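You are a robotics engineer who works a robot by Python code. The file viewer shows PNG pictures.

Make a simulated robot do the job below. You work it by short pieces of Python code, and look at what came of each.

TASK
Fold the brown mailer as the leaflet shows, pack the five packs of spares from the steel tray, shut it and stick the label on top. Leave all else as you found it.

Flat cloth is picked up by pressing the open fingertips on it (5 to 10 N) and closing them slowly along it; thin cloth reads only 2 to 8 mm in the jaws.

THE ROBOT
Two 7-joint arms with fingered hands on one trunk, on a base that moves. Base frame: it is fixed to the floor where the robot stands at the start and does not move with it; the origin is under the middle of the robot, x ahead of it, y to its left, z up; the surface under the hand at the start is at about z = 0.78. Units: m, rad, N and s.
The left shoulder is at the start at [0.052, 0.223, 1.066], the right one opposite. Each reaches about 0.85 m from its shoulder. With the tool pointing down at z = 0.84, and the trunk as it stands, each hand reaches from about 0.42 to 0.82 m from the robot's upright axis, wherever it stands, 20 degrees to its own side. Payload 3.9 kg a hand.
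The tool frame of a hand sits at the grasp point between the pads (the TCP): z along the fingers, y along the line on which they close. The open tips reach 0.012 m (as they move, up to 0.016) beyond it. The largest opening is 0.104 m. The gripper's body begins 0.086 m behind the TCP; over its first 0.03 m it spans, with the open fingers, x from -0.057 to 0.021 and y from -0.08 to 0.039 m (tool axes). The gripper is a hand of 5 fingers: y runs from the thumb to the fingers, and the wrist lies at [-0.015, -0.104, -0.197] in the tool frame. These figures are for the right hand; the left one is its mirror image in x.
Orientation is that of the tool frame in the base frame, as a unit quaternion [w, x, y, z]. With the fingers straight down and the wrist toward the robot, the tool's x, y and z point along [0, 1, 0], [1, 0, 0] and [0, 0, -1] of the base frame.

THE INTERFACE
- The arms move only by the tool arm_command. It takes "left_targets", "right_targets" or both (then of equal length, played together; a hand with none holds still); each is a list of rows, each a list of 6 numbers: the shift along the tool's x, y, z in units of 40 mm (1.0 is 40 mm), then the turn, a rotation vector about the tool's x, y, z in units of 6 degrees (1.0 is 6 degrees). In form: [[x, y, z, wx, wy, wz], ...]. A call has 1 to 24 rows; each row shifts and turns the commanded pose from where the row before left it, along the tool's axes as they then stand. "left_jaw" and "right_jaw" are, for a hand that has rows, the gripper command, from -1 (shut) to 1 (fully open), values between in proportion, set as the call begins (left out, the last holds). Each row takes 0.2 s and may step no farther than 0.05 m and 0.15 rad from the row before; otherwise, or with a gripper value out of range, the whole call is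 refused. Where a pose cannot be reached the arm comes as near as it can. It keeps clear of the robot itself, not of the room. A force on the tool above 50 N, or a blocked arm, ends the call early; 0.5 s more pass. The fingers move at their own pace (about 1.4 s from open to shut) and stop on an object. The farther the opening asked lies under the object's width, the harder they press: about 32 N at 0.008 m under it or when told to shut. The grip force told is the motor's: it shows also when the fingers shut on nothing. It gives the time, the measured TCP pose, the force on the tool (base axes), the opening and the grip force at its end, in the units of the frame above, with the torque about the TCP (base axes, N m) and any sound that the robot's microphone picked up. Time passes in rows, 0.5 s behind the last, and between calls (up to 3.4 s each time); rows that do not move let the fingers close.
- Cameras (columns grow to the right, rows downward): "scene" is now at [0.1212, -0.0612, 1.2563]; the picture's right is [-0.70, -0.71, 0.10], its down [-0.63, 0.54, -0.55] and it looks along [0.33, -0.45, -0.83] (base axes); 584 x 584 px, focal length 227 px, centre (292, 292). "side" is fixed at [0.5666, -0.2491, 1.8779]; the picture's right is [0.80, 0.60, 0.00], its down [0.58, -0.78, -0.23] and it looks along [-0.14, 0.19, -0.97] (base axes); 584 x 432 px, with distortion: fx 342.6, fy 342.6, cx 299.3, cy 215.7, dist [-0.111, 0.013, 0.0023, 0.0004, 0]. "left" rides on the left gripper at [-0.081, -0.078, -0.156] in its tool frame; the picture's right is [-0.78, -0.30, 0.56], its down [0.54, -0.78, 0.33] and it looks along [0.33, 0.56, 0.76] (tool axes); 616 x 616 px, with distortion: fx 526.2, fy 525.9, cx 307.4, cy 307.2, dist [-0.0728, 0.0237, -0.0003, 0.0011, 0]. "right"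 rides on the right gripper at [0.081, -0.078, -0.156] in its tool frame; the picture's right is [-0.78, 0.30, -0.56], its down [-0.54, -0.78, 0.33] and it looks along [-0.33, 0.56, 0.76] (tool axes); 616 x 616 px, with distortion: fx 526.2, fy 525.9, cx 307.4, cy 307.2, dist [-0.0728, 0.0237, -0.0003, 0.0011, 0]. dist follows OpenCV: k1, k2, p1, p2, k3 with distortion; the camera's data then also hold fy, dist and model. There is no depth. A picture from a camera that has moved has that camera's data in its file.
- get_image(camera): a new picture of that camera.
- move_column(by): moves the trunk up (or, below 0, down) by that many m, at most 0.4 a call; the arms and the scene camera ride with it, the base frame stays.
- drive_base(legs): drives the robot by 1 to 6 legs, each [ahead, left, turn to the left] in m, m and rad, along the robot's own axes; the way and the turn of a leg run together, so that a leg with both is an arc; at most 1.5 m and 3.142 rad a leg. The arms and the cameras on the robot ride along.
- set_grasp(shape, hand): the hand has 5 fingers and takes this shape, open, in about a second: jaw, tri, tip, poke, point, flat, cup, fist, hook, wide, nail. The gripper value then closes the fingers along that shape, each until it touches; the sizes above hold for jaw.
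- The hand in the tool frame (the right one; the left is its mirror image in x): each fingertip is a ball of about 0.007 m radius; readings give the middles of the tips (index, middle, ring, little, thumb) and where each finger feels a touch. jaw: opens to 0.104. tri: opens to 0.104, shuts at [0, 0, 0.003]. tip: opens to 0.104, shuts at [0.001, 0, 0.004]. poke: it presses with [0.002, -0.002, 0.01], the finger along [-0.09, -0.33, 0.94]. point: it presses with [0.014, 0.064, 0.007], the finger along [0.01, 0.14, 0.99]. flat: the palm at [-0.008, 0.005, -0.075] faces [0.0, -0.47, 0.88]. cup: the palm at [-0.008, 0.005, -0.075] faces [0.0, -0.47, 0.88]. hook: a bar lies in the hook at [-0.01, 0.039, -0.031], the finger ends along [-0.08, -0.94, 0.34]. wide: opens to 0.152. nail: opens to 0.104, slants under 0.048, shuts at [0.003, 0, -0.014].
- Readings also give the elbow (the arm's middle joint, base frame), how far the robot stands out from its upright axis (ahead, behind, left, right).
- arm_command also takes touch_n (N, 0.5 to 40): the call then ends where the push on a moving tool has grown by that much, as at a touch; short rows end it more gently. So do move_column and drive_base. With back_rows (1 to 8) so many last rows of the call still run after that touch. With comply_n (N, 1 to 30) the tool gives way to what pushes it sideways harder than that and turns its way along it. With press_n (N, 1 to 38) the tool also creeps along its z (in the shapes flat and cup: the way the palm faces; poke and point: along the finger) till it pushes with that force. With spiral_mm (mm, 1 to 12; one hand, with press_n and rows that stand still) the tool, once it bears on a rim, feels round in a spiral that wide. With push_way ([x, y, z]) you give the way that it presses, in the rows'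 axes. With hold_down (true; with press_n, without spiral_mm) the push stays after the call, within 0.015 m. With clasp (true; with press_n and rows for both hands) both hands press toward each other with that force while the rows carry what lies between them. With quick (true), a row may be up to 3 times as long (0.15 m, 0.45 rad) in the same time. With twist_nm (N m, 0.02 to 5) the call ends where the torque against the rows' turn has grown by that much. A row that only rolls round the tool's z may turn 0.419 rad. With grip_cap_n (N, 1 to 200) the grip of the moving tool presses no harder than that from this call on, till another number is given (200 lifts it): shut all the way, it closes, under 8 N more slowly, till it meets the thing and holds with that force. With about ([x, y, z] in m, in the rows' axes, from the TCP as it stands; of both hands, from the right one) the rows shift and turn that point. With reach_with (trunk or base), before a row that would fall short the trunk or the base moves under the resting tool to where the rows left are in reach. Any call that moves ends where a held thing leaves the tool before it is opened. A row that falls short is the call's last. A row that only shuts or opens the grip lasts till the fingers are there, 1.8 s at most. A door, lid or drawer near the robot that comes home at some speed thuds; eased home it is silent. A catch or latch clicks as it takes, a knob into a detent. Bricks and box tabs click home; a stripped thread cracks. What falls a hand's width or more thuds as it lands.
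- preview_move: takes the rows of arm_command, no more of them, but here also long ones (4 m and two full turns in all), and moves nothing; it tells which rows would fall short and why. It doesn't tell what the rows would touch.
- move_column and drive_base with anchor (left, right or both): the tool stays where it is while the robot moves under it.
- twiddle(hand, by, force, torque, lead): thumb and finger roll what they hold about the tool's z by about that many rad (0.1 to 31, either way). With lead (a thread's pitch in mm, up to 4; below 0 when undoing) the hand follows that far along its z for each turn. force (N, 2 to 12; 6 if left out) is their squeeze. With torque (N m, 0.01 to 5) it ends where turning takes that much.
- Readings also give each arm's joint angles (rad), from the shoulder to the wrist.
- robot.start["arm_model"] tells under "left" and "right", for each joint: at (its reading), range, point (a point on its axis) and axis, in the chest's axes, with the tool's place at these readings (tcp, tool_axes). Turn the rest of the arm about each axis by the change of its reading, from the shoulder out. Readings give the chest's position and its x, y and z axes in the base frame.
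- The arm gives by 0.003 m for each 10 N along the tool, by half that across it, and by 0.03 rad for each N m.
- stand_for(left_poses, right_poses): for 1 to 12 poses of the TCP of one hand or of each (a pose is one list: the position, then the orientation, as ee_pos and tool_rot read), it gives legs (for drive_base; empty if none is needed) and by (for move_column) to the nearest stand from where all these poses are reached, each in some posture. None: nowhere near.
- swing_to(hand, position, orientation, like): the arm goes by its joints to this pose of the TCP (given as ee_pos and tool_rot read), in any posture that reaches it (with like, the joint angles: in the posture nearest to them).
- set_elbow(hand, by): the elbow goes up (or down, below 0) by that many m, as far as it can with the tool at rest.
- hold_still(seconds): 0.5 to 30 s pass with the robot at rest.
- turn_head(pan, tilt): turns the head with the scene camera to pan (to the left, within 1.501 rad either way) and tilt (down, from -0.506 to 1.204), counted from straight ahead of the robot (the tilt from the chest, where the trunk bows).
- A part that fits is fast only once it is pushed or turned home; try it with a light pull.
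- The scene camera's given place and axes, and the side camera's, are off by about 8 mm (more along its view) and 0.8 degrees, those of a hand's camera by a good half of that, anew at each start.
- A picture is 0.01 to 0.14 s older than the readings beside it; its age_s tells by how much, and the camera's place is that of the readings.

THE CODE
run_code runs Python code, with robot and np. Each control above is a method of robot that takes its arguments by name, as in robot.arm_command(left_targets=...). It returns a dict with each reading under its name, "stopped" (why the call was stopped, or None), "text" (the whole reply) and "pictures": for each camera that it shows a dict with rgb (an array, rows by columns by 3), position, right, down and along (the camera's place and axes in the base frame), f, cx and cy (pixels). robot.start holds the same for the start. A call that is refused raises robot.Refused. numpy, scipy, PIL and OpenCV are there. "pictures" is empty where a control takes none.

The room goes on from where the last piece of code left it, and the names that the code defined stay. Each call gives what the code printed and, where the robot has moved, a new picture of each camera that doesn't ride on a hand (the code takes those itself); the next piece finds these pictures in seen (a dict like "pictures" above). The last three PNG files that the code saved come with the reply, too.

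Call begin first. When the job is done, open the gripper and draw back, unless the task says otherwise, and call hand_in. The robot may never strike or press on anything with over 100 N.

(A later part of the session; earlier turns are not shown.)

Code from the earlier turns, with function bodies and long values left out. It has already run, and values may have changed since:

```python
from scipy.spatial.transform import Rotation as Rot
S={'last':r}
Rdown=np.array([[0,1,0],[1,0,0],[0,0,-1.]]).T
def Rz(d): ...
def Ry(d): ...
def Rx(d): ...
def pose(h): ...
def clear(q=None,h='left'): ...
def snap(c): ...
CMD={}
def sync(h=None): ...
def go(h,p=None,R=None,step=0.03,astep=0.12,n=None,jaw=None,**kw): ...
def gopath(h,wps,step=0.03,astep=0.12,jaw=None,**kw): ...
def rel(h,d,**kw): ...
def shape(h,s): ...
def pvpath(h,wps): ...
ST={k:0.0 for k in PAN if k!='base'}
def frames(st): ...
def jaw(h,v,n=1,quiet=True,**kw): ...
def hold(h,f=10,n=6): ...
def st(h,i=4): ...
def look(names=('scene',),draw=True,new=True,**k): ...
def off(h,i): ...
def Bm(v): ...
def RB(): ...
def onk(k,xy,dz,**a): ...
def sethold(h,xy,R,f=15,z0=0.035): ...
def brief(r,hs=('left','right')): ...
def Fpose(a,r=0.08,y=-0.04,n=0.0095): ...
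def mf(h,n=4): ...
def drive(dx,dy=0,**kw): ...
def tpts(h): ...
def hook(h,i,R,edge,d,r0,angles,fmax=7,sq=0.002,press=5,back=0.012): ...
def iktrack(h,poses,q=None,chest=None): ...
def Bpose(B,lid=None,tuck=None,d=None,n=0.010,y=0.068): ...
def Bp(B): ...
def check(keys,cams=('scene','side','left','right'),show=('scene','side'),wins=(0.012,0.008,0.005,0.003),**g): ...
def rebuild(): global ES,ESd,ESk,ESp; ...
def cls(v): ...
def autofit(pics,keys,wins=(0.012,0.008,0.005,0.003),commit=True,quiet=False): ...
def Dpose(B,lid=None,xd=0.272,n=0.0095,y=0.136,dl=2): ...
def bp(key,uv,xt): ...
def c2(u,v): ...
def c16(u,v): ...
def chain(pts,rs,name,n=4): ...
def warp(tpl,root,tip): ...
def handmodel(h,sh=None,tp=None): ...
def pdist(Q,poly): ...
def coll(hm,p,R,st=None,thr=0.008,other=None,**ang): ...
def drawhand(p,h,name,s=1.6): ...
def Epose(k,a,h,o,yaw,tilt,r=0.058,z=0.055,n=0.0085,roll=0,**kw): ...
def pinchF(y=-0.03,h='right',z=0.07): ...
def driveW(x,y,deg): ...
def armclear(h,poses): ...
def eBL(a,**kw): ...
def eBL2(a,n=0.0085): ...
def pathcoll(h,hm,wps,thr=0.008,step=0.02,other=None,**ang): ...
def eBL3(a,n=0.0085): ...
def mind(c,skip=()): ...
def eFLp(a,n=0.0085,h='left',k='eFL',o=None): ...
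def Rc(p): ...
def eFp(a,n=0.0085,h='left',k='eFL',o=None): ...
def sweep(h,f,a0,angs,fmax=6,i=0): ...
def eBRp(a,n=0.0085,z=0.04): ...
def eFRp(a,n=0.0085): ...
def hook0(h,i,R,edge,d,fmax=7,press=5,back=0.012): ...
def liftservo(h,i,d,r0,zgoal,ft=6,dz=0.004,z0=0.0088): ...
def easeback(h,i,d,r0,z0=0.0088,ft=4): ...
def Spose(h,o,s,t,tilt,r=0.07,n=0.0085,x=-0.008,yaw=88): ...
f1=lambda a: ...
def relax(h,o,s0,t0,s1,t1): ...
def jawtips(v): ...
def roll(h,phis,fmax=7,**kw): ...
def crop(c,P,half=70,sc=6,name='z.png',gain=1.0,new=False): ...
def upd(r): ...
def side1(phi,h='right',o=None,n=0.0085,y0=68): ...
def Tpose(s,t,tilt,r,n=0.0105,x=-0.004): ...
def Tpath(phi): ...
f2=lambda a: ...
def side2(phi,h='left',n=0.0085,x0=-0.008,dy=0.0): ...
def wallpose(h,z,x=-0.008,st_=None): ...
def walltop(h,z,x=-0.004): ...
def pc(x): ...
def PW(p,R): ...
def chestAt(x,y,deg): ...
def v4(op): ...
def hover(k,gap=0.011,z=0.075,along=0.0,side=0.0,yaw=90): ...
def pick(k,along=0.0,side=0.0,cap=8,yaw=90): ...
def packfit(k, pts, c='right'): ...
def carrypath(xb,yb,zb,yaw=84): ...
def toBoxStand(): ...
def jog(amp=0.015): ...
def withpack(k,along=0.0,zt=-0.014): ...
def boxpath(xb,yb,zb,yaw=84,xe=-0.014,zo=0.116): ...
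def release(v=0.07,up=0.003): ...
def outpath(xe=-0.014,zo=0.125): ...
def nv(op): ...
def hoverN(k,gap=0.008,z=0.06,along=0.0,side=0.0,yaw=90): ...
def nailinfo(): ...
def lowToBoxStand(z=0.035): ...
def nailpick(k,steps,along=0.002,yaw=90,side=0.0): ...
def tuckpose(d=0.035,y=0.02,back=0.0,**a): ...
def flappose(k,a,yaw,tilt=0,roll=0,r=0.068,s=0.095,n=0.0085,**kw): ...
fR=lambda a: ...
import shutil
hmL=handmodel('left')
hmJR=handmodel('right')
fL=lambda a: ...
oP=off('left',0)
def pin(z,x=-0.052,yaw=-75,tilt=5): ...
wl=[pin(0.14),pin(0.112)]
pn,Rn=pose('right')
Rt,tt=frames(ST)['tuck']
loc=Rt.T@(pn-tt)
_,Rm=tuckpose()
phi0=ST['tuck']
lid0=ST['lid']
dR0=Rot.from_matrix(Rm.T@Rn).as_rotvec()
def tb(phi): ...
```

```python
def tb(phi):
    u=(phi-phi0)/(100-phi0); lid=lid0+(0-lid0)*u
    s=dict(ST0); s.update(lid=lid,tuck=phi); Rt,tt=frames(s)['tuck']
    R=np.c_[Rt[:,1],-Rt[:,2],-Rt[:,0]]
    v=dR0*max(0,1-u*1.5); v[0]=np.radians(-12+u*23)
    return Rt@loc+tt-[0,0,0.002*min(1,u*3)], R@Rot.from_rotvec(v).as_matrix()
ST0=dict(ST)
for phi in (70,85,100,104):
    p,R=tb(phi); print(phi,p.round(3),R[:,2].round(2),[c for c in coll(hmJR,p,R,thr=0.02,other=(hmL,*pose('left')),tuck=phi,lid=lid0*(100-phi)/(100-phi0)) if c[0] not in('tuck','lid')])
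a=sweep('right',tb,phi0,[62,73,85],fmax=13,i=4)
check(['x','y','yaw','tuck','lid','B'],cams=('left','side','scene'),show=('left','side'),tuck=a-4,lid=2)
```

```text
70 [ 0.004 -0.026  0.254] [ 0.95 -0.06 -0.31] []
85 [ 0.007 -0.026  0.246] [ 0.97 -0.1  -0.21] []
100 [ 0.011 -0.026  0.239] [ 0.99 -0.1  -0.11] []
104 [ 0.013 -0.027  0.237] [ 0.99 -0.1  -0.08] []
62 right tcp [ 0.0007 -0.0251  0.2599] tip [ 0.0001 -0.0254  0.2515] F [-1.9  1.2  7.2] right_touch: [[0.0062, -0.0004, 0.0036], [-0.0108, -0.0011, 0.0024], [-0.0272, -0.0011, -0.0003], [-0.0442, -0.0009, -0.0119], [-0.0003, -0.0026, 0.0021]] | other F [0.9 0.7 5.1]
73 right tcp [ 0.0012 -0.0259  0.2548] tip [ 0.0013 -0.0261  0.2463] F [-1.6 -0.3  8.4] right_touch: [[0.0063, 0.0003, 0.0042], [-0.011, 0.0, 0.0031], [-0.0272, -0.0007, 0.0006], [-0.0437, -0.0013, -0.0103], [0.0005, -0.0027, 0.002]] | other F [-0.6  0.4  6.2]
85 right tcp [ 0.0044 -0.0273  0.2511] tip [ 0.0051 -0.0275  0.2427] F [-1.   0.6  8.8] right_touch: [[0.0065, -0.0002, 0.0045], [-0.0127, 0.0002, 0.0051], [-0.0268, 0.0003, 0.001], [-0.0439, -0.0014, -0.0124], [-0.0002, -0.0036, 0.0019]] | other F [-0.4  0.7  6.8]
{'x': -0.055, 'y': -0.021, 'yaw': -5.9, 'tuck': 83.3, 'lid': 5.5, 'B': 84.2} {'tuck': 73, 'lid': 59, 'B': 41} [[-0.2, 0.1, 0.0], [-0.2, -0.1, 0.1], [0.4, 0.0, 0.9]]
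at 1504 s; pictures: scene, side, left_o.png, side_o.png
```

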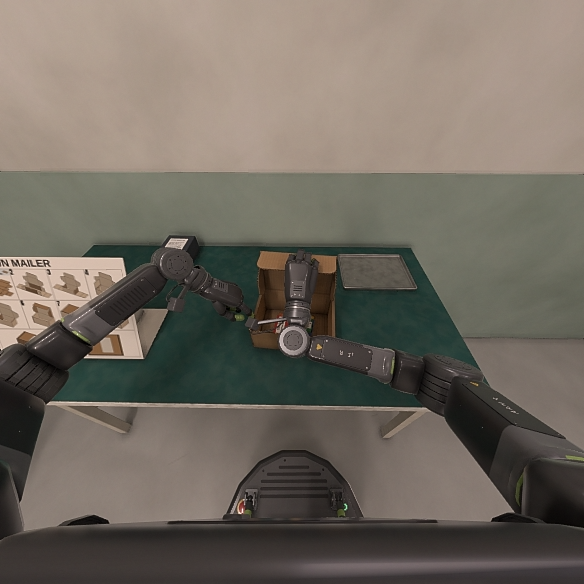

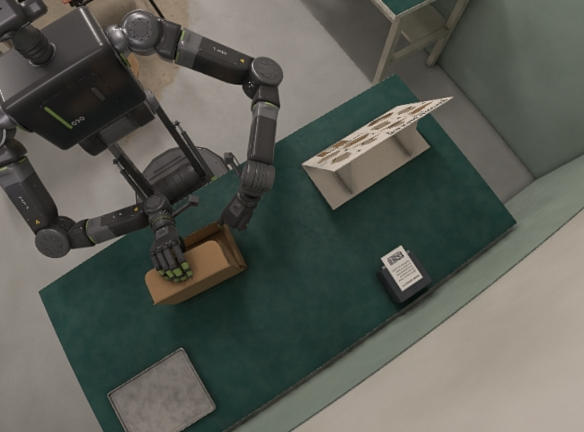

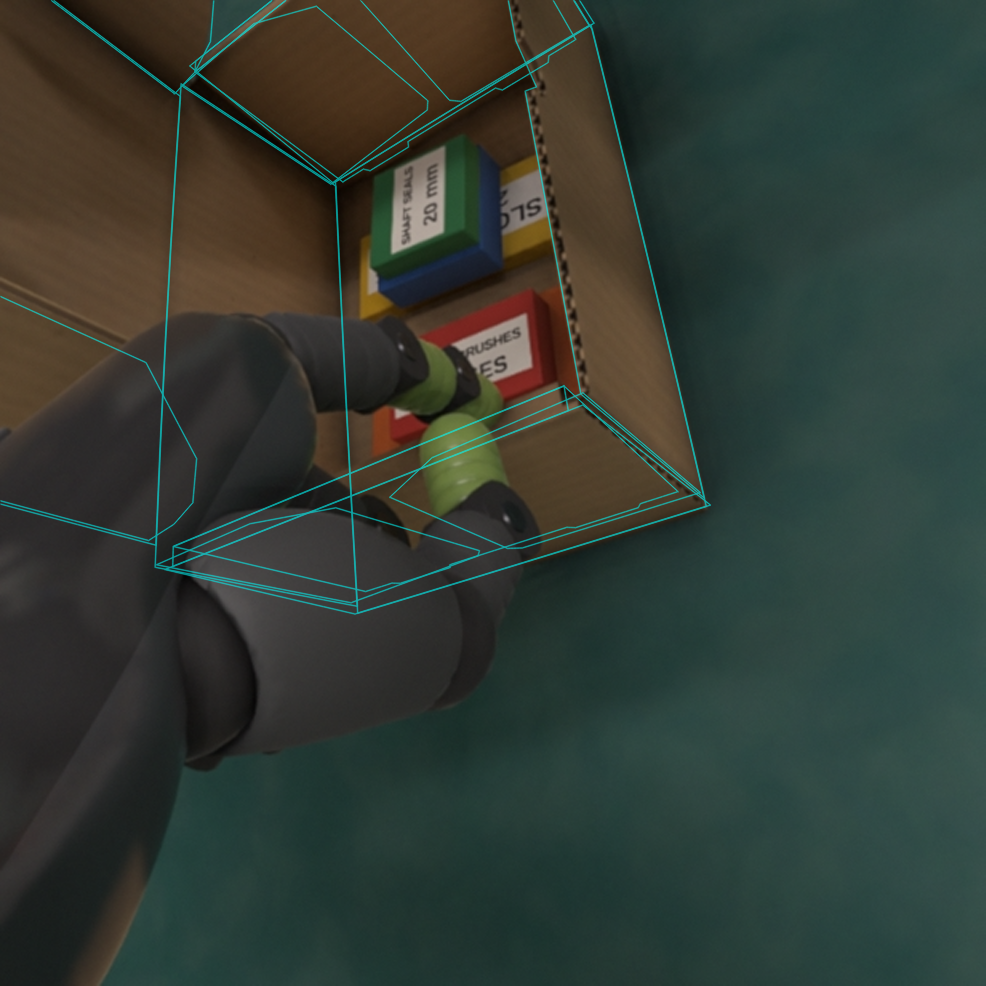

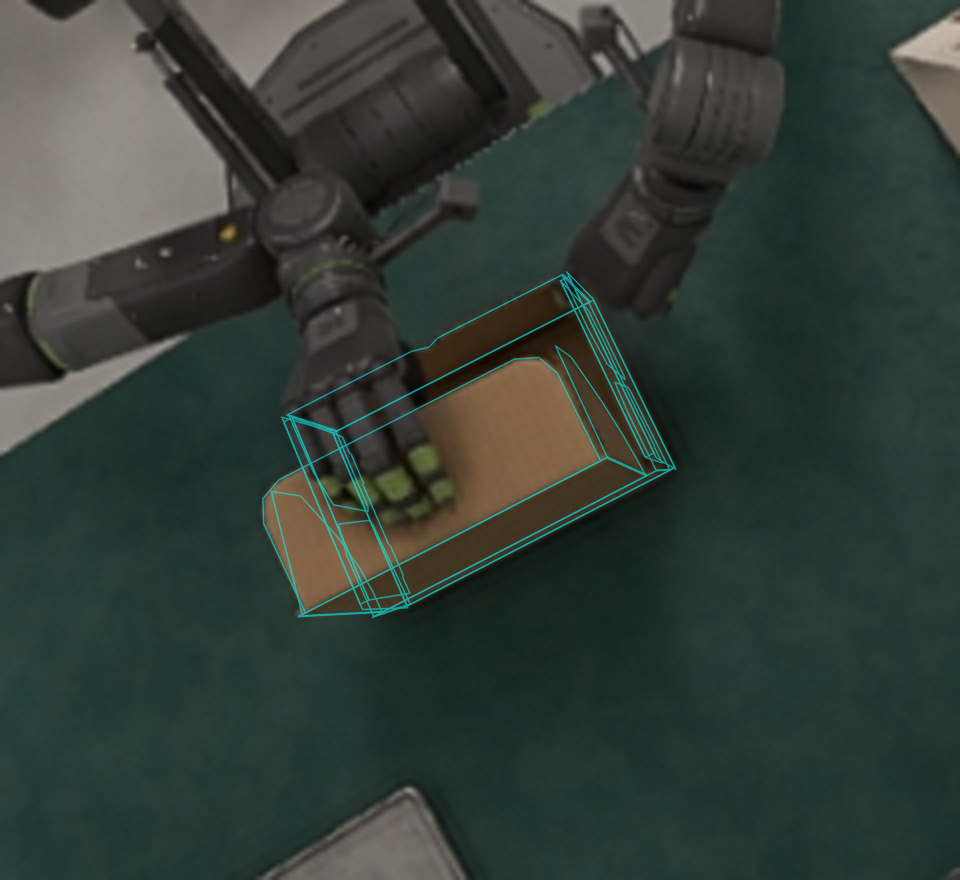

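```python
a=sweep('right',tb,85,[94,102],fmax=13,i=4)
check(['tuck','lid'],cams=('right','side','scene'),show=('right',),tuck=a-4,lid=3); shutil.copy('right_o.png','a.png')
a=sweep('right',tb,a,[88,75,65],fmax=13,i=4)
check(['tuck','lid'],cams=('right','side','scene'),show=('right',),tuck=a-2,lid=5)
```

```text
94 right tcp [ 0.0075 -0.0258  0.2458] tip [ 0.0088 -0.026   0.2374] F [-1.1  0.6 10.7] right_touch: [[0.0063, 0.0003, 0.0053], [-0.012, 0.0006, 0.006], [-0.0267, 0.0012, 0.0025], [-0.043, -0.0036, -0.0114], [0.0005, -0.0045, 0.0007]] | other F [ 0.5 -0.5  6.7]
102 right tcp [ 0.0108 -0.0261  0.2416] tip [ 0.0126 -0.0264  0.2333] F [-1.4 -1.1 12.5] right_touch: [[0.0062, 0.0008, 0.0047], [-0.013, 0.0023, 0.0077], [-0.0272, 0.0003, 0.0019], [-0.0432, -0.0026, -0.0105], [-0.0001, -0.0039, 0.0013]] | other F [1.2 0.2 6.9]
{'tuck': 100.4, 'lid': 3.2} {'tuck': 73, 'lid': 65} [[-0.1, 0.1, 0.4], [-0.1, -0.1, 0.1], [0.6, -0.1, 1.1]]
88 right tcp [ 0.0056 -0.0256  0.2469] tip [ 0.0053 -0.0248  0.2374] F [-0.6  1.8  7.5] right_touch: [[0.0058, -0.0005, 0.0054], [-0.0113, 0.0004, 0.005], [-0.0279, -0.0006, 0.0022], [-0.0428, -0.0038, -0.0123], [0.0002, -0.004, 0.0012]] | other F [-0.8 -1.4  5.1]
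75 right tcp [ 0.0047 -0.0257  0.2505] tip [ 0.0034 -0.025   0.2411] F [-1.   1.3  3.7] right_touch: [[0.0054, 0.0002, 0.0033], [-0.0108, -0.0005, 0.0053], [-0.0276, -0.0009, 0.0014], [-0.0425, -0.0036, -0.0125], [0.0002, -0.0048, 0.0016]] | other F [-0.9 -3.8  3.1]
65 right tcp [ 0.0043 -0.025   0.2544] tip [ 0.0022 -0.0247  0.2447] F [0.5 2.9 2.4] right_touch: [[0.0057, 0.0004, 0.004], [-0.0111, -0.0013, 0.0048], [-0.0281, -0.002, -0.0002], [-0.0429, -0.0033, -0.0124], [-0.0005, -0.0034, 0.002]] | other F [-0.9 -4.3  4.6]
{'tuck': 76.3, 'lid': 6.1} {'tuck': 76, 'lid': 62} [[-0.0, -0.0, 1.0], [-0.2, 0.0, 0.1], [0.4, -0.0, 0.9]]
at 1509 s; pictures: scene, side, a.png, right_o.png
```

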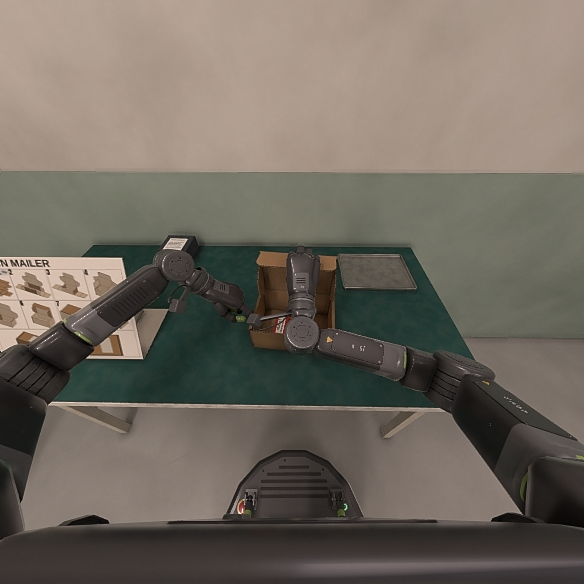

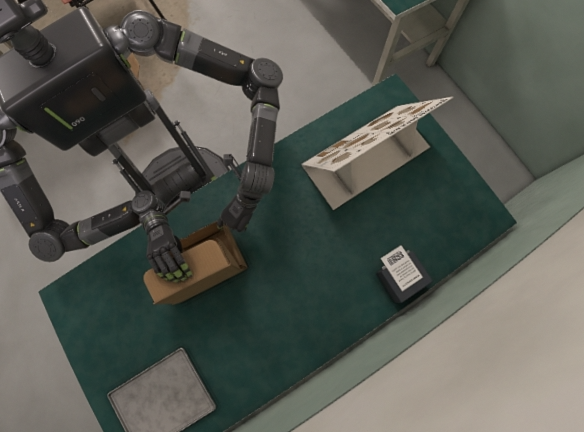

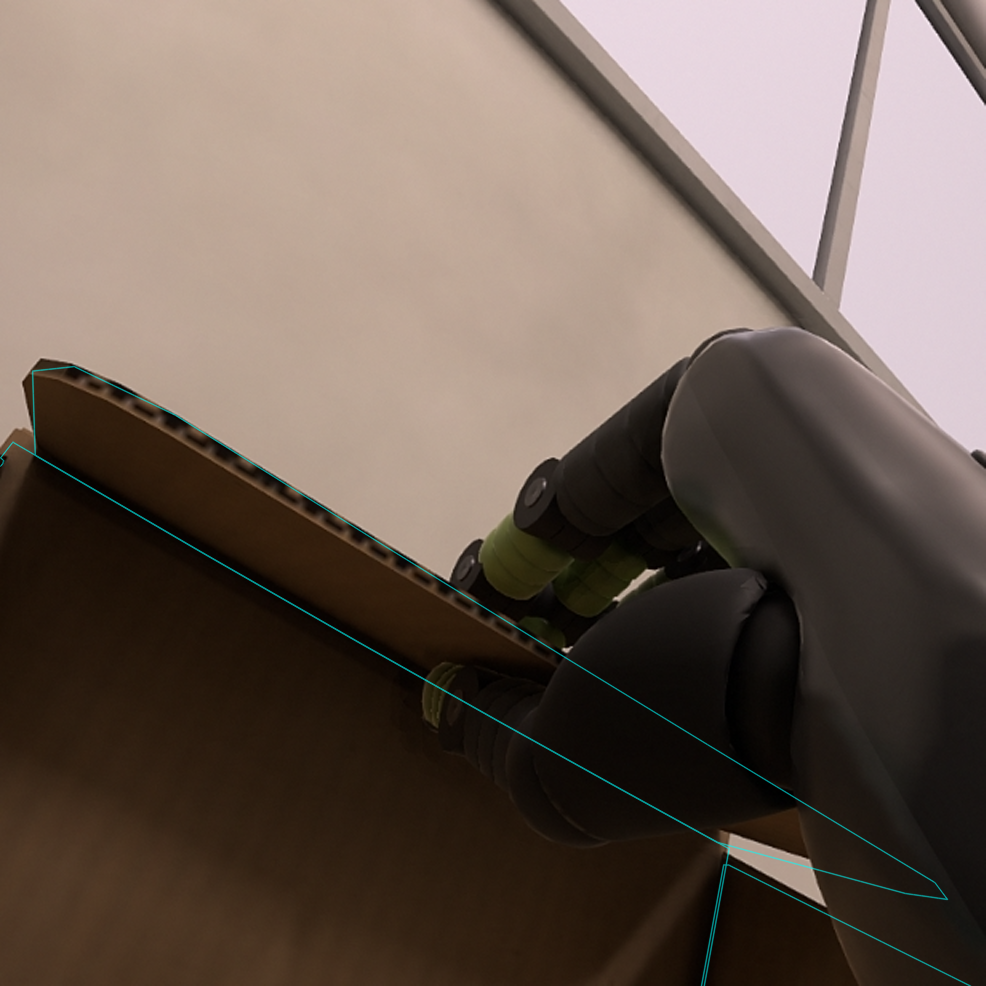

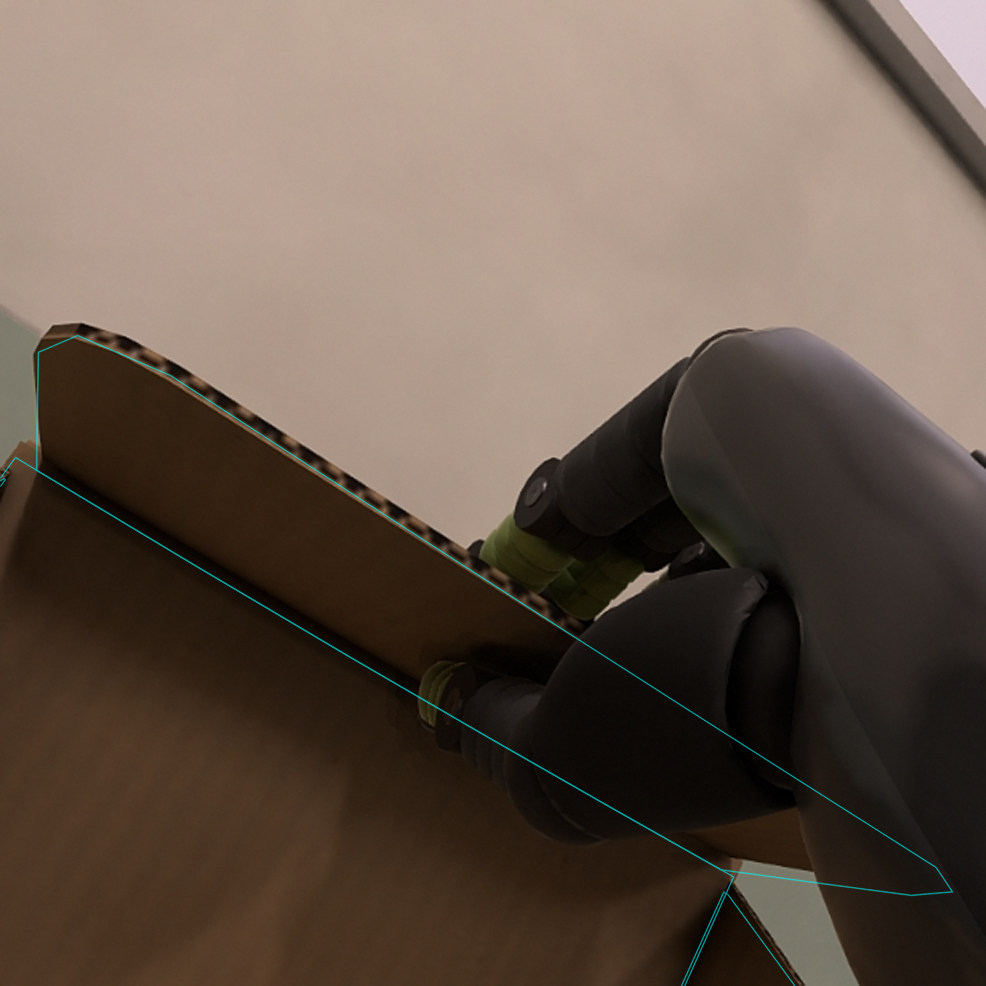

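```python
a=sweep('right',tb,65,[57,52],fmax=13,i=4)
jaw('right',-0.2,5,grip_cap_n=200); st('right',4); sync('right'); p,R=CMD['right']
go('right',p-R[:,2]*0.095,R,step=0.012,quiet=True); st('right',4)
sync('left'); rel('left',(0,0,0.03),step=0.01,quiet=True); sync('left')
gopath('left',[((-0.10,0.25,0.2),Rz(-65)@Ry(-20)@Rdown)],quiet=True); print(clear())
sync('right'); gopath('right',[((-0.13,-0.15,0.30),Rz(30)@Ry(-40)@Rdown),((-0.11,-0.31,0.22),Rz(62)@Ry(-20)@Rdown)],quiet=True); sync()
check(['x','y','yaw','tuck','lid','B','F','dL','dR'],cams=('left','right','side'),show=('left','right'),tuck=62,lid=8)
```

```text
57 right tcp [ 0.0028 -0.0268  0.2581] tip [ 0.0017 -0.0263  0.2502] F [0.  2.1 0.1] right_touch: [[0.0065, -0.0003, 0.0036], [-0.0107, -0.0006, 0.0044], [-0.0286, -0.002, 0.0], [-0.0424, -0.0039, -0.0121], [0.0001, -0.0042, 0.0017]] | other F [-1.3 -5.3  5.1]
52 right tcp [ 0.0047 -0.025   0.2596] tip [ 0.0032 -0.0254  0.2507] F [0.3 3.1 0.9] right_touch: [[0.0054, 0.0001, 0.0042], [-0.013, -0.0008, 0.0039], [-0.0276, -0.0019, -0.0007], [-0.0441, -0.004, -0.0122], [0.0, -0.0028, 0.0015]] | other F [-0.3 -5.2  3.1]
right tcp [ 0.004  -0.0281  0.26  ] tip [-0.006  -0.0282  0.2332] F [0.1 0.3 0.1] None | other F [-1.4 -1.8  1.2]
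right tcp [-0.0815 -0.0261  0.3032] tip [-0.0914 -0.0262  0.2764] F [-0.5  0.3  0.1] None | other F [ 0.7 -1.   0. ]
0.108
{'x': -0.0565, 'y': -0.0146, 'yaw': -8.6, 'tuck': 60.7, 'lid': 7.5, 'B': 83.5, 'F': 88.9, 'dL': 93.9, 'dR': 90.9} {'tuck': 83, 'lid': 98, 'B': 71, 'F': 128, 'dL': 54, 'dR': 67} [[0.1, 0.8, 1.2], [-0.4, -0.7, 0.2], [0.2, -0.1, 0.1]]
at 1522 s; pictures: scene, side, left_o.png, right_o.png
```

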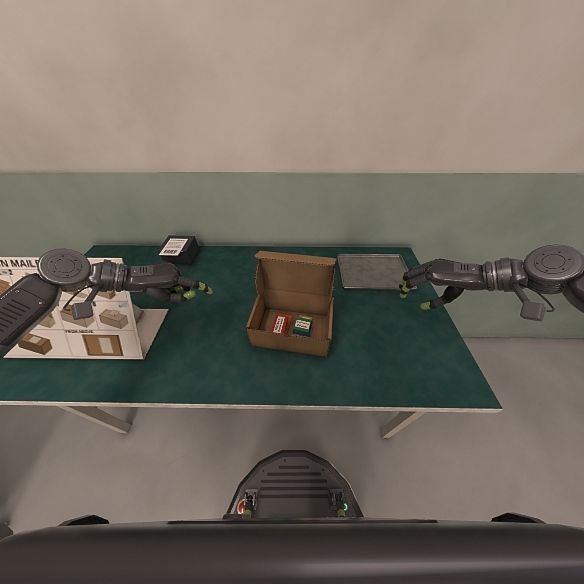

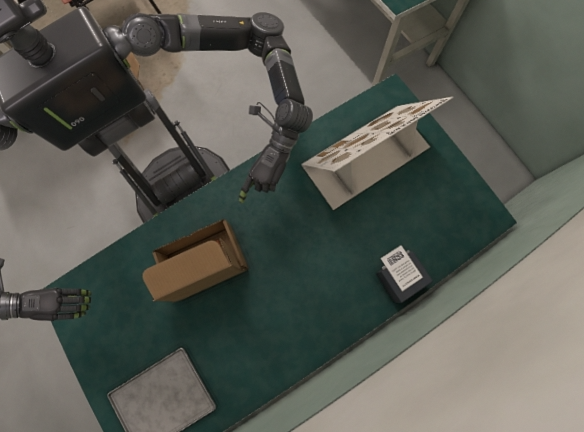

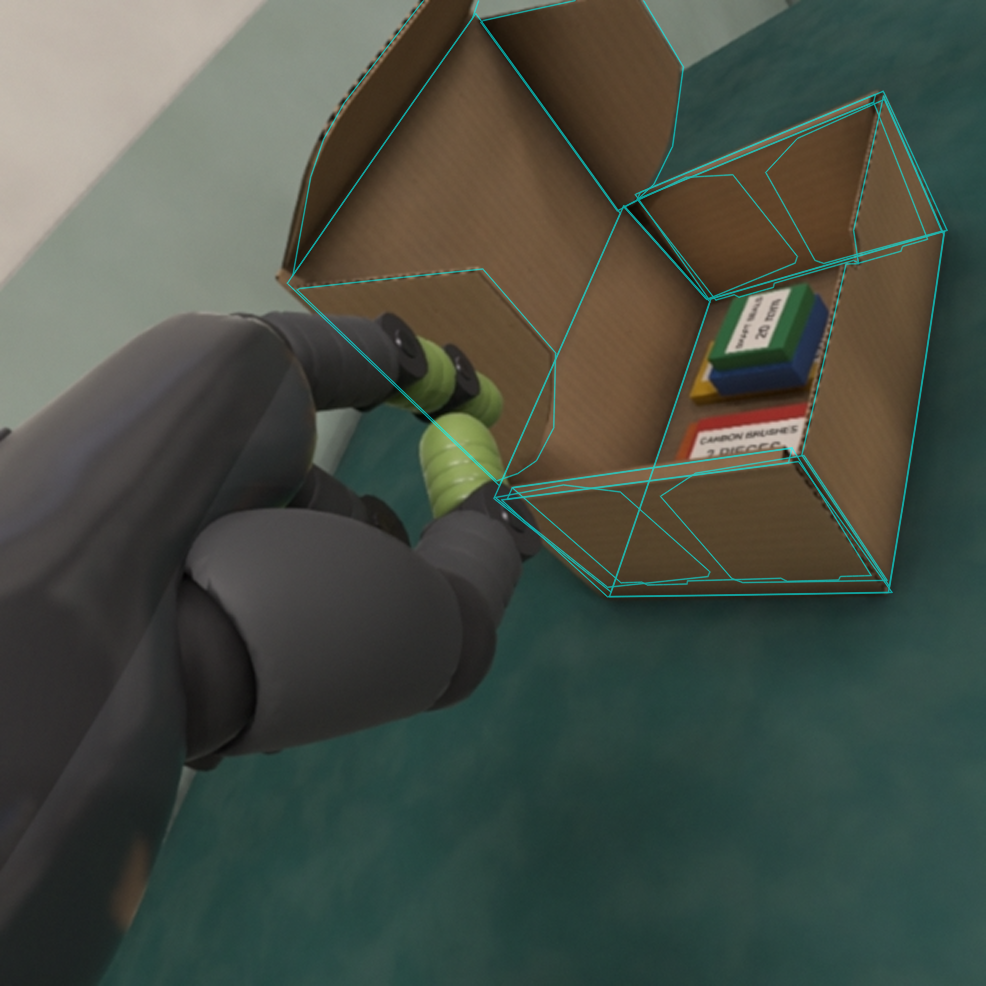

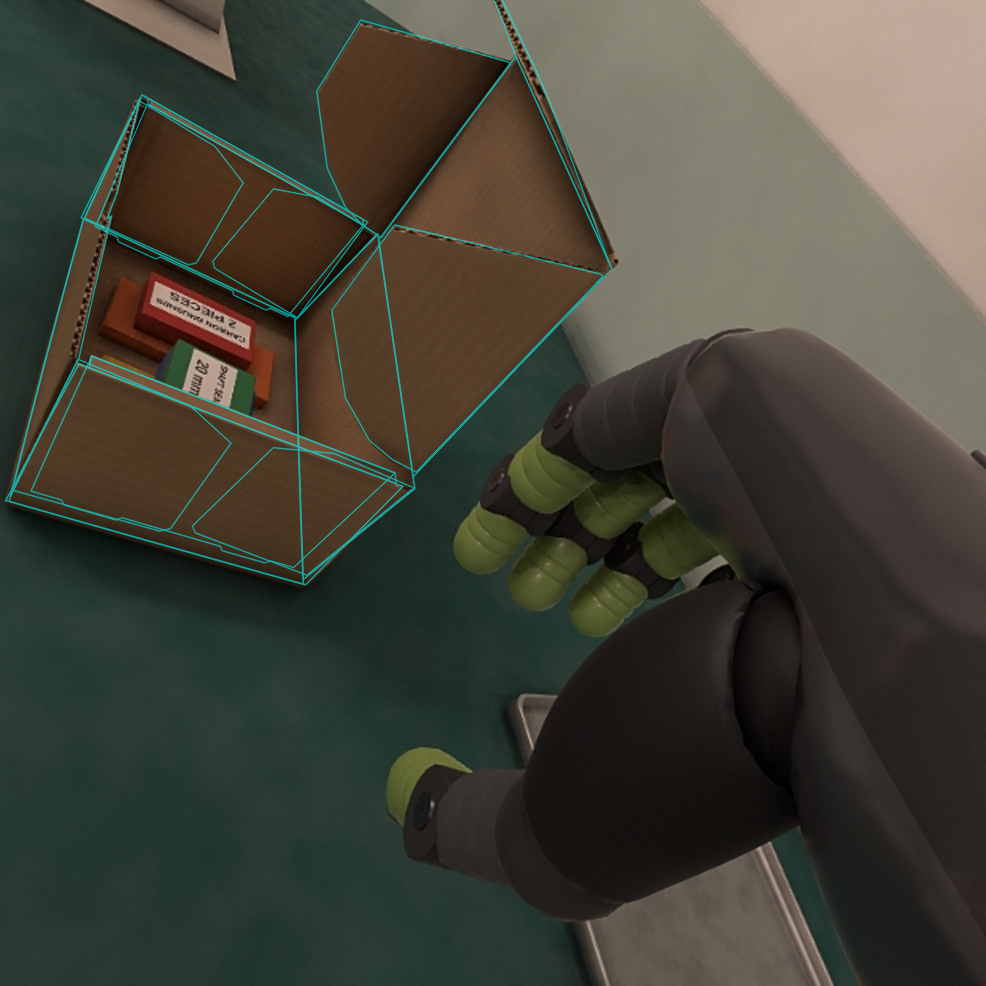

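```python
shape('right','point'); sync(); oPR=off('right',0); oP=off('left',0); hmPR=handmodel('right'); hmL=handmodel('left'); print(oP,oPR)
def lidang(th): return 180-th-ST['B']
def lidpose(th,s=0.122,y=0.045,n=0.0085,yaw=-78,tilt=-8,roll=0):
    R=RB()@Rz(yaw)@Ry(tilt)@Rx(roll)@Rdown
    return onk('lid',(0.17+s,y),-n,lid=lidang(th))-R@oP,R
def tkpose(th,phi,l=0.052,y=-0.035,n=0.0085,yaw=25,tilt=-35):
    R=RB()@Rz(yaw)@Ry(tilt)@Rdown
    return onk('tuck',(0.317+l,y),-n,lid=lidang(th),tuck=phi)-R@oPR,R
for th in (100,89,70,50,25,0):
    print(th,[c for c in coll(hmL,*lidpose(th),thr=0.012,lid=lidang(min(th,89)),tuck=61 if th>=50 else 95)])
for th,phi in ((50,61),(50,80),(50,100),(35,100),(25,100)):
    print(th,phi,onk('tuck',(0.398,0),0,lid=lidang(th),tuck=phi).round(3),[c for c in coll(hmPR,*tkpose(th,phi),thr=0.012,other=(hmL,*lidpose(th)),lid=lidang(th),tuck=phi)])
armclear('left',[lidpose(t) for t in (100,89,70,50,25,0)]); armclear('right',[tkpose(50,61),tkpose(50,100),tkpose(25,100)])
```

```text
[-0.0146  0.0624 -0.0004] [ 0.0144  0.0636 -0.0012]
100 [('lid', 'thumb', 8.1), ('dL', 'thumb', 8.8), ('tuck', 'thumb', 8.6)]
89 [('lid', 'index', -0.0), ('lid', 'index_tip', 0.0), ('lid', 'middle', 11.9), ('lid', 'thumb', -8.7), ('lid', 'thumb_tip', -9.0), ('dL', 'thumb', -2.8), ('tuck', 'index', -0.0), ('tuck', 'thumb', -8.9), ('tuck', 'thumb_tip', -6.0)]
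70 [('lid', 'index', 1.1), ('lid', 'index_tip', -0.0), ('lid', 'thumb', -5.3), ('lid', 'thumb_tip', -2.5), ('dL', 'thumb', 0.2), ('tuck', 'index', 7.7), ('tuck', 'thumb', -5.3), ('tuck', 'thumb_tip', -2.3)]
50 [('lid', 'index', 2.2), ('lid', 'index_tip', 0.0), ('lid', 'thumb', 3.8), ('lid', 'thumb_tip', 5.6), ('dL', 'thumb', 6.5), ('tuck', 'thumb', 3.8), ('tuck', 'thumb_tip', 5.8)]
25 [('lid', 'index', 3.1), ('lid', 'index_tip', -0.0)]
0 [('lid', 'index', 3.4), ('lid', 'index_tip', 0.0)]
50 61 [-0.142 -0.002  0.192] [('tuck', 'index', 2.9), ('tuck', 'index_tip', -0.0), ('tuck', 'middle', 6.3), ('tuck', 'ring', 10.7), ('tuck', 'thumb', 11.3), ('tuck', 'thumb_tip', 10.2)]
50 80 [-0.133 -0.003  0.166] [('tuck', 'index', 3.2), ('tuck', 'index_tip', 0.0)]
50 100 [-0.115 -0.006  0.145] [('tuck', 'index', 3.1), ('tuck', 'index_tip', 0.0)]
35 100 [-0.123 -0.005  0.105] [('tuck', 'index', 2.8), ('tuck', 'index_tip', 0.0)]
25 100 [-0.123 -0.005  0.078] [('F', 'index', 9.0), ('F', 'index_tip', 7.9), ('tuck', 'index', 2.4), ('tuck', 'index_tip', 0.0)]
err mm, margin, leaflet [(np.float64(0.3), 0.24, 0.204), (np.float64(0.3), 0.55, 0.184), (np.float64(0.1), 0.58, 0.17), (np.float64(0.1), 0.63, 0.164), (np.float64(0.1), 0.7, 0.159), (np.float64(0.1), 0.78, 0.148)]
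err mm, margin, leaflet [(np.float64(0.1), 0.11, 0), (np.float64(0.1), 0.2, 0), (np.float64(0.0), 0.33, 0)]
at 1524 s; pictures: scene, side
```

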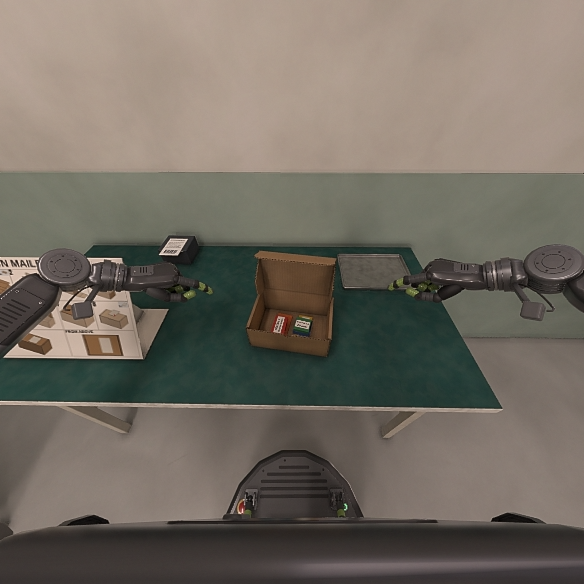

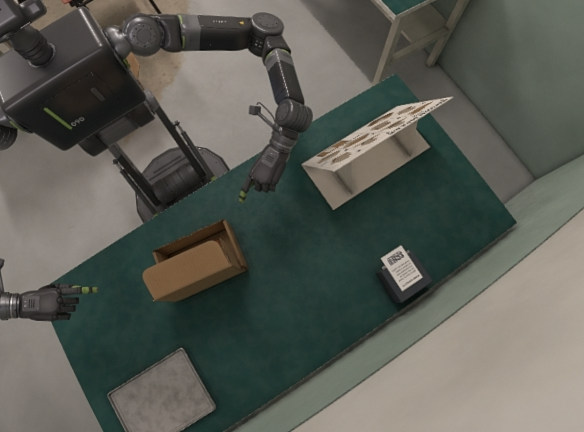

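```python
for kw in (dict(yaw=-78,tilt=10,s=0.13),dict(yaw=-85,tilt=5,s=0.13),dict(yaw=-70,tilt=12,s=0.132,y=0.06),dict(yaw=-90,tilt=-8,s=0.128,y=0.06),dict(yaw=-78,tilt=-8,s=0.128,roll=-15,y=0.06),dict(yaw=-78,tilt=-8,s=0.128,roll=15,y=0.06)):
    print(kw)
    for th in (89,70,50):
        print('  ',th,[c for c in coll(hmL,*lidpose(th,**kw),thr=0.006,lid=lidang(min(th,89)),tuck=61) if 'index' not in c[1] or c[2]<-0.5])
    _=iktrack('left',[lidpose(t,**kw) for t in (98,50)])
for kw in (dict(),dict(yaw=45,tilt=-30),dict(yaw=55,tilt=-25)):
    print(kw); _=iktrack('right',[tkpose(50,61,**kw),tkpose(50,100,**kw),tkpose(25,100,**kw)])
    for th,phi in ((50,61),(25,100)): print([c for c in coll(hmPR,*tkpose(th,phi,**kw),thr=0.012,other=(hmL,*lidpose(th)),lid=lidang(th),tuck=phi)])
```

```text
{'yaw': -78, 'tilt': 10, 's': 0.13}
   89 [('lid', 'thumb_tip', 4.8), ('tuck', 'thumb', 4.9), ('tuck', 'thumb_tip', 3.6)]
   70 []
   50 []
[0.074 0.075 0.232] [ 1.6  -0.04 -1.03  0.13  1.49 -1.54 -1.35] err 0.0010 margin 0.09 elbow [-0.22  0.17  0.43] wrist [0.08 0.14 0.44]
[-0.029  0.091  0.21 ] [ 1.57 -0.06 -1.04  0.06  1.5  -1.67 -1.39] err 0.0821 margin 0.03 elbow [-0.22  0.17  0.42] wrist [0.08 0.15 0.42]
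{'yaw': -85, 'tilt': 5, 's': 0.13}
   89 [('lid', 'thumb', 4.3), ('lid', 'thumb_tip', 3.0), ('tuck', 'thumb', 4.1), ('tuck', 'thumb_tip', 2.8)]
   70 []
   50 []
[0.081 0.074 0.227] [ 1.58 -0.02 -1.    0.13  1.56 -1.56 -1.5 ] err 0.0135 margin 0.09 elbow [-0.22  0.18  0.43] wrist [0.08 0.16 0.43]
[-0.021  0.09   0.204] [ 1.55 -0.03 -1.    0.06  1.56 -1.69 -1.54] err 0.0692 margin 0.03 elbow [-0.22  0.18  0.42] wrist [0.08 0.17 0.4 ]
{'yaw': -70, 'tilt': 12, 's': 0.132, 'y': 0.06}
   89 [('tuck', 'thumb', 5.9), ('tuck', 'thumb_tip', 4.7)]
   70 []
   50 []
[0.067 0.09  0.237] [ 1.51  0.14 -1.04  0.55  1.45 -1.53 -1.01] err 0.0002 margin 0.47 elbow [-0.22  0.23  0.4 ] wrist [0.07 0.15 0.45]
[-0.037  0.106  0.214] [ 1.28  0.51 -1.01  1.38  1.46 -1.54 -0.61] err 0.0000 margin 0.47 elbow [-0.26  0.35  0.34] wrist [-0.03  0.17  0.43]
{'yaw': -90, 'tilt': -8, 's': 0.128, 'y': 0.06}
   89 [('lid', 'thumb', -2.1), ('lid', 'thumb_tip', -2.4), ('dL', 'thumb', 1.3), ('dL', 'thumb_tip', 5.6), ('tuck', 'thumb', -2.1), ('tuck', 'thumb_tip', -2.4)]
   70 [('lid', 'thumb', 4.7), ('lid', 'thumb_tip', 4.4), ('tuck', 'thumb', 4.7), ('tuck', 'thumb_tip', 4.4)]
   50 []
[0.088 0.087 0.211] [ 1.55  0.02 -0.92  0.06  1.69 -1.6  -1.72] err 0.0302 margin 0.03 elbow [-0.22  0.19  0.42] wrist [0.09 0.2  0.4 ]
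[-0.013  0.102  0.189] [ 1.48  0.06 -0.92  0.06  1.7  -1.73 -1.72] err 0.0493 margin 0.03 elbow [-0.22  0.21  0.4 ] wrist [0.08 0.23 0.36]
{'yaw': -78, 'tilt': -8, 's': 0.128, 'roll': -15, 'y': 0.06}
   89 [('lid', 'thumb', -3.9), ('lid', 'thumb_tip', -3.0), ('dL', 'thumb', -0.3), ('dL', 'thumb_tip', 5.1), ('tuck', 'thumb', -3.5), ('tuck', 'thumb_tip', -3.0)]
   70 [('lid', 'thumb', 3.0), ('lid', 'thumb_tip', 3.8), ('dL', 'thumb', 4.9), ('tuck', 'thumb', 3.4), ('tuck', 'thumb_tip', 3.8)]
   50 []
[0.075 0.09  0.207] [ 1.55  0.   -0.93  0.06  1.73 -1.65 -1.48] err 0.0395 margin 0.03 elbow [-0.22  0.19  0.42] wrist [0.09 0.19 0.41]
[-0.026  0.105  0.185] [ 1.46  0.08 -0.93  0.06  1.73 -1.77 -1.45] err 0.0400 margin 0.03 elbow [-0.22  0.21  0.39] wrist [0.08 0.24 0.35]
{'yaw': -78, 'tilt': -8, 's': 0.128, 'roll': 15, 'y': 0.06}
   89 [('lid', 'index', -5.2), ('lid', 'thumb', -1.6), ('lid', 'thumb_tip', -2.4), ('dL', 'thumb', -0.1), ('tuck', 'index', -5.2), ('tuck', 'thumb', -8.2), ('tuck', 'thumb_tip', -7.2)]
   70 [('lid', 'thumb', -3.7), ('lid', 'thumb_tip', -4.3), ('dL', 'thumb', 2.6), ('tuck', 'thumb', -4.6), ('tuck', 'thumb_tip', -4.8)]
   50 [('lid', 'thumb', 1.9), ('lid', 'thumb_tip', 1.7), ('tuck', 'thumb', 1.9), ('tuck', 'thumb_tip', 1.7)]
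[0.075 0.091 0.215] [ 1.25  0.39 -0.86  0.97  1.58 -1.27 -1.22] err 0.0002 margin 0.74 elbow [-0.25  0.31  0.33] wrist [0.03 0.22 0.39]
[-0.026  0.106  0.193] [ 1.02  0.67 -0.84  1.55  1.55 -1.19 -0.96] err 0.0001 margin 0.82 elbow [-0.31  0.39  0.29] wrist [-0.07  0.23  0.37]
{}
[-0.166 -0.069  0.168] [-0.1   0.09 -0.51  2.41 -0.25 -1.03  0.23] err 0.0001 margin 0.11 elbow [-0.57 -0.26  0.09] wrist [-0.35 -0.14  0.27]
[-0.154 -0.07   0.135] [-0.13  0.12 -0.48  2.31 -0.25 -0.9   0.26] err 0.0001 margin 0.20 elbow [-0.57 -0.27  0.1 ] wrist [-0.34 -0.14  0.24]
[-0.174 -0.067  0.071] [-0.28  0.12 -0.47  2.19 -0.35 -0.64  0.32] err 0.0000 margin 0.33 elbow [-0.62 -0.28  0.1 ] wrist [-0.36 -0.14  0.17]
[('tuck', 'index', 2.9), ('tuck', 'index_tip', -0.0), ('tuck', 'middle', 6.3), ('tuck', 'ring', 10.7), ('tuck', 'thumb', 11.3), ('tuck', 'thumb_tip', 10.2)]
[('F', 'index', 9.0), ('F', 'index_tip', 7.9), ('tuck', 'index', 2.4), ('tuck', 'index_tip', 0.0)]
{'yaw': 45, 'tilt': -30}
[-0.156 -0.084  0.173] [ 0.55  0.86 -0.95  2.36  0.21 -0.86  0.79] err 0.0000 margin 0.15 elbow [-0.42 -0.48  0.23] wrist [-0.3  -0.21  0.29]
[-0.144 -0.086  0.14 ] [ 0.5   0.84 -0.96  2.26  0.16 -0.75  0.79] err 0.0000 margin 0.25 elbow [-0.42 -0.48  0.22] wrist [-0.29 -0.21  0.26]
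[-0.164 -0.083  0.076] [ 0.32  0.8  -0.97  2.18 -0.06 -0.63  0.83] err 0.0000 margin 0.34 elbow [-0.46 -0.47  0.2 ] wrist [-0.31 -0.21  0.19]
[('tuck', 'index', 3.0), ('tuck', 'index_tip', -0.0), ('tuck', 'middle', 4.8), ('tuck', 'ring', 9.0), ('tuck', 'thumb', 9.8), ('tuck', 'thumb_tip', 10.6)]
[('F', 'index', 9.5), ('F', 'index_tip', 7.9), ('F', 'middle', 8.7), ('F', 'ring', 9.7), ('eFR', 'ring', 11.3), ('tuck', 'index', 1.8), ('tuck', 'index_tip', -0.0), ('tuck', 'little', 11.9), ('tuck', 'ring', 10.9), ('sR', 'ring', 10.4), ('pR', 'ring', 10.8), ('iR', 'ring', 10.8)]
{'yaw': 55, 'tilt': -25}
[-0.15  -0.092  0.177] [ 0.95  1.   -1.26  2.28  0.54 -0.65  0.72] err 0.0002 margin 0.24 elbow [-0.38 -0.51  0.31] wrist [-0.26 -0.23  0.31]
[-0.137 -0.093  0.145] [ 0.89  0.97 -1.28  2.19  0.49 -0.58  0.7 ] err 0.0000 margin 0.33 elbow [-0.38 -0.5   0.3 ] wrist [-0.25 -0.23  0.28]
[-0.158 -0.09   0.081] [ 0.69  0.93 -1.26  2.13  0.25 -0.5   0.76] err 0.0000 margin 0.39 elbow [-0.41 -0.5   0.26] wrist [-0.27 -0.23  0.22]
[('tuck', 'index', 3.1), ('tuck', 'index_tip', -0.0), ('tuck', 'middle', 7.7), ('tuck', 'ring', 11.3), ('tuck', 'thumb', 10.6)]
[('F', 'index', 9.8), ('F', 'index_tip', 7.9), ('F', 'middle', 9.5), ('lid', 'little', 10.6), ('lid', 'ring', 10.9), ('dR', 'little', 3.4), ('dR', 'ring', 8.7), ('tuck', 'index', 1.4), ('tuck', 'index_tip', -0.0), ('tuck', 'little', 3.7), ('tuck', 'middle', 7.7), ('tuck', 'ring', -0.1), ('sR', 'ring', 11.9)]
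at 1524 s; pictures: none, as the robot has not moved
```

```python
def LP(th):
    u=np.clip((89-th)/40,0,1)
    return lidpose(th,s=0.131-0.004*u,y=0.055,yaw=-64-4*u,tilt=12-10*u)
p0,R0=LP(97); wl=[((-0.02,0.21,0.28),Rz(-70)@Ry(0)@Rdown),(p0+[0.005,0.03,0.04],R0),(p0,R0)]
sync(); print(pathcoll('left',hmL,wl,thr=0.01)); armclear('left',wl)
for th in (89,70,50,25,0): print(th,[c for c in coll(hmL,*LP(th),thr=0.006,lid=lidang(th),tuck=61 if th>=50 else 95)])
if pvpath('left',wl+[LP(70),LP(50)]):
    gopath('left',wl,step=0.025,quiet=True); print(clear())
    th=sweep('left',LP,97,[88,80,72],fmax=4)
    check(['x','y','yaw','tuck','lid','B','dL','dR'],cams=('right','side','scene'),show=('right','scene'),lid=lidang(th))
```

```text
{}
err mm, margin, leaflet [(np.float64(0.1), 0.48, 0.158), (np.float64(0.1), 0.43, 0.249), (np.float64(0.0), 0.5, 0.242)]
89 [('lid', 'index', 0.4), ('lid', 'index_tip', -0.0), ('tuck', 'index', 1.7), ('tuck', 'thumb', 3.7), ('tuck', 'thumb_tip', 2.7)]
70 [('lid', 'index', 1.4), ('lid', 'index_tip', 0.0)]
50 [('lid', 'index', 2.3), ('lid', 'index_tip', 0.0)]
25 [('lid', 'index', 3.2), ('lid', 'index_tip', -0.0)]
0 [('lid', 'index', 3.4), ('lid', 'index_tip', 0.0)]
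every row is in reach
0.238
88 left tcp [0.04   0.092  0.2354] tip [0.0443 0.0292 0.223 ] F [-0.2 -0.5  0.9] None | other F [0.5 0.4 0.3]
80 left tcp [0.0206 0.0947 0.2315] tip [0.0242 0.0316 0.2212] F [0.7 0.  2.4] left_touch: [-, -, -, -, [-0.0227, 0.0296, -0.0195]] | other F [ 0.1  0.  -0.1]
72 left tcp [0.0036 0.0971 0.2272] tip [0.0066 0.0336 0.2193] F [-0.   0.4  3.3] left_touch: [[-0.0194, 0.0612, 0.002], -, -, -, [-0.0206, 0.0299, -0.0199]] | other F [-0.1  0.8  0.8]
{'x': -0.0563, 'y': -0.0147, 'yaw': -8.7, 'tuck': 63.4, 'lid': 17.9, 'B': 87.6, 'dL': 94.7, 'dR': 86.7} {'tuck': 96, 'lid': 71, 'B': 38, 'dL': 31, 'dR': 56} [[-0.5, -0.0, 1.1], [-0.0, -0.0, 0.1], [0.5, 0.0, 0.8]]
at 1531 s; pictures: scene, side, right_o.png, scene_o.png
```

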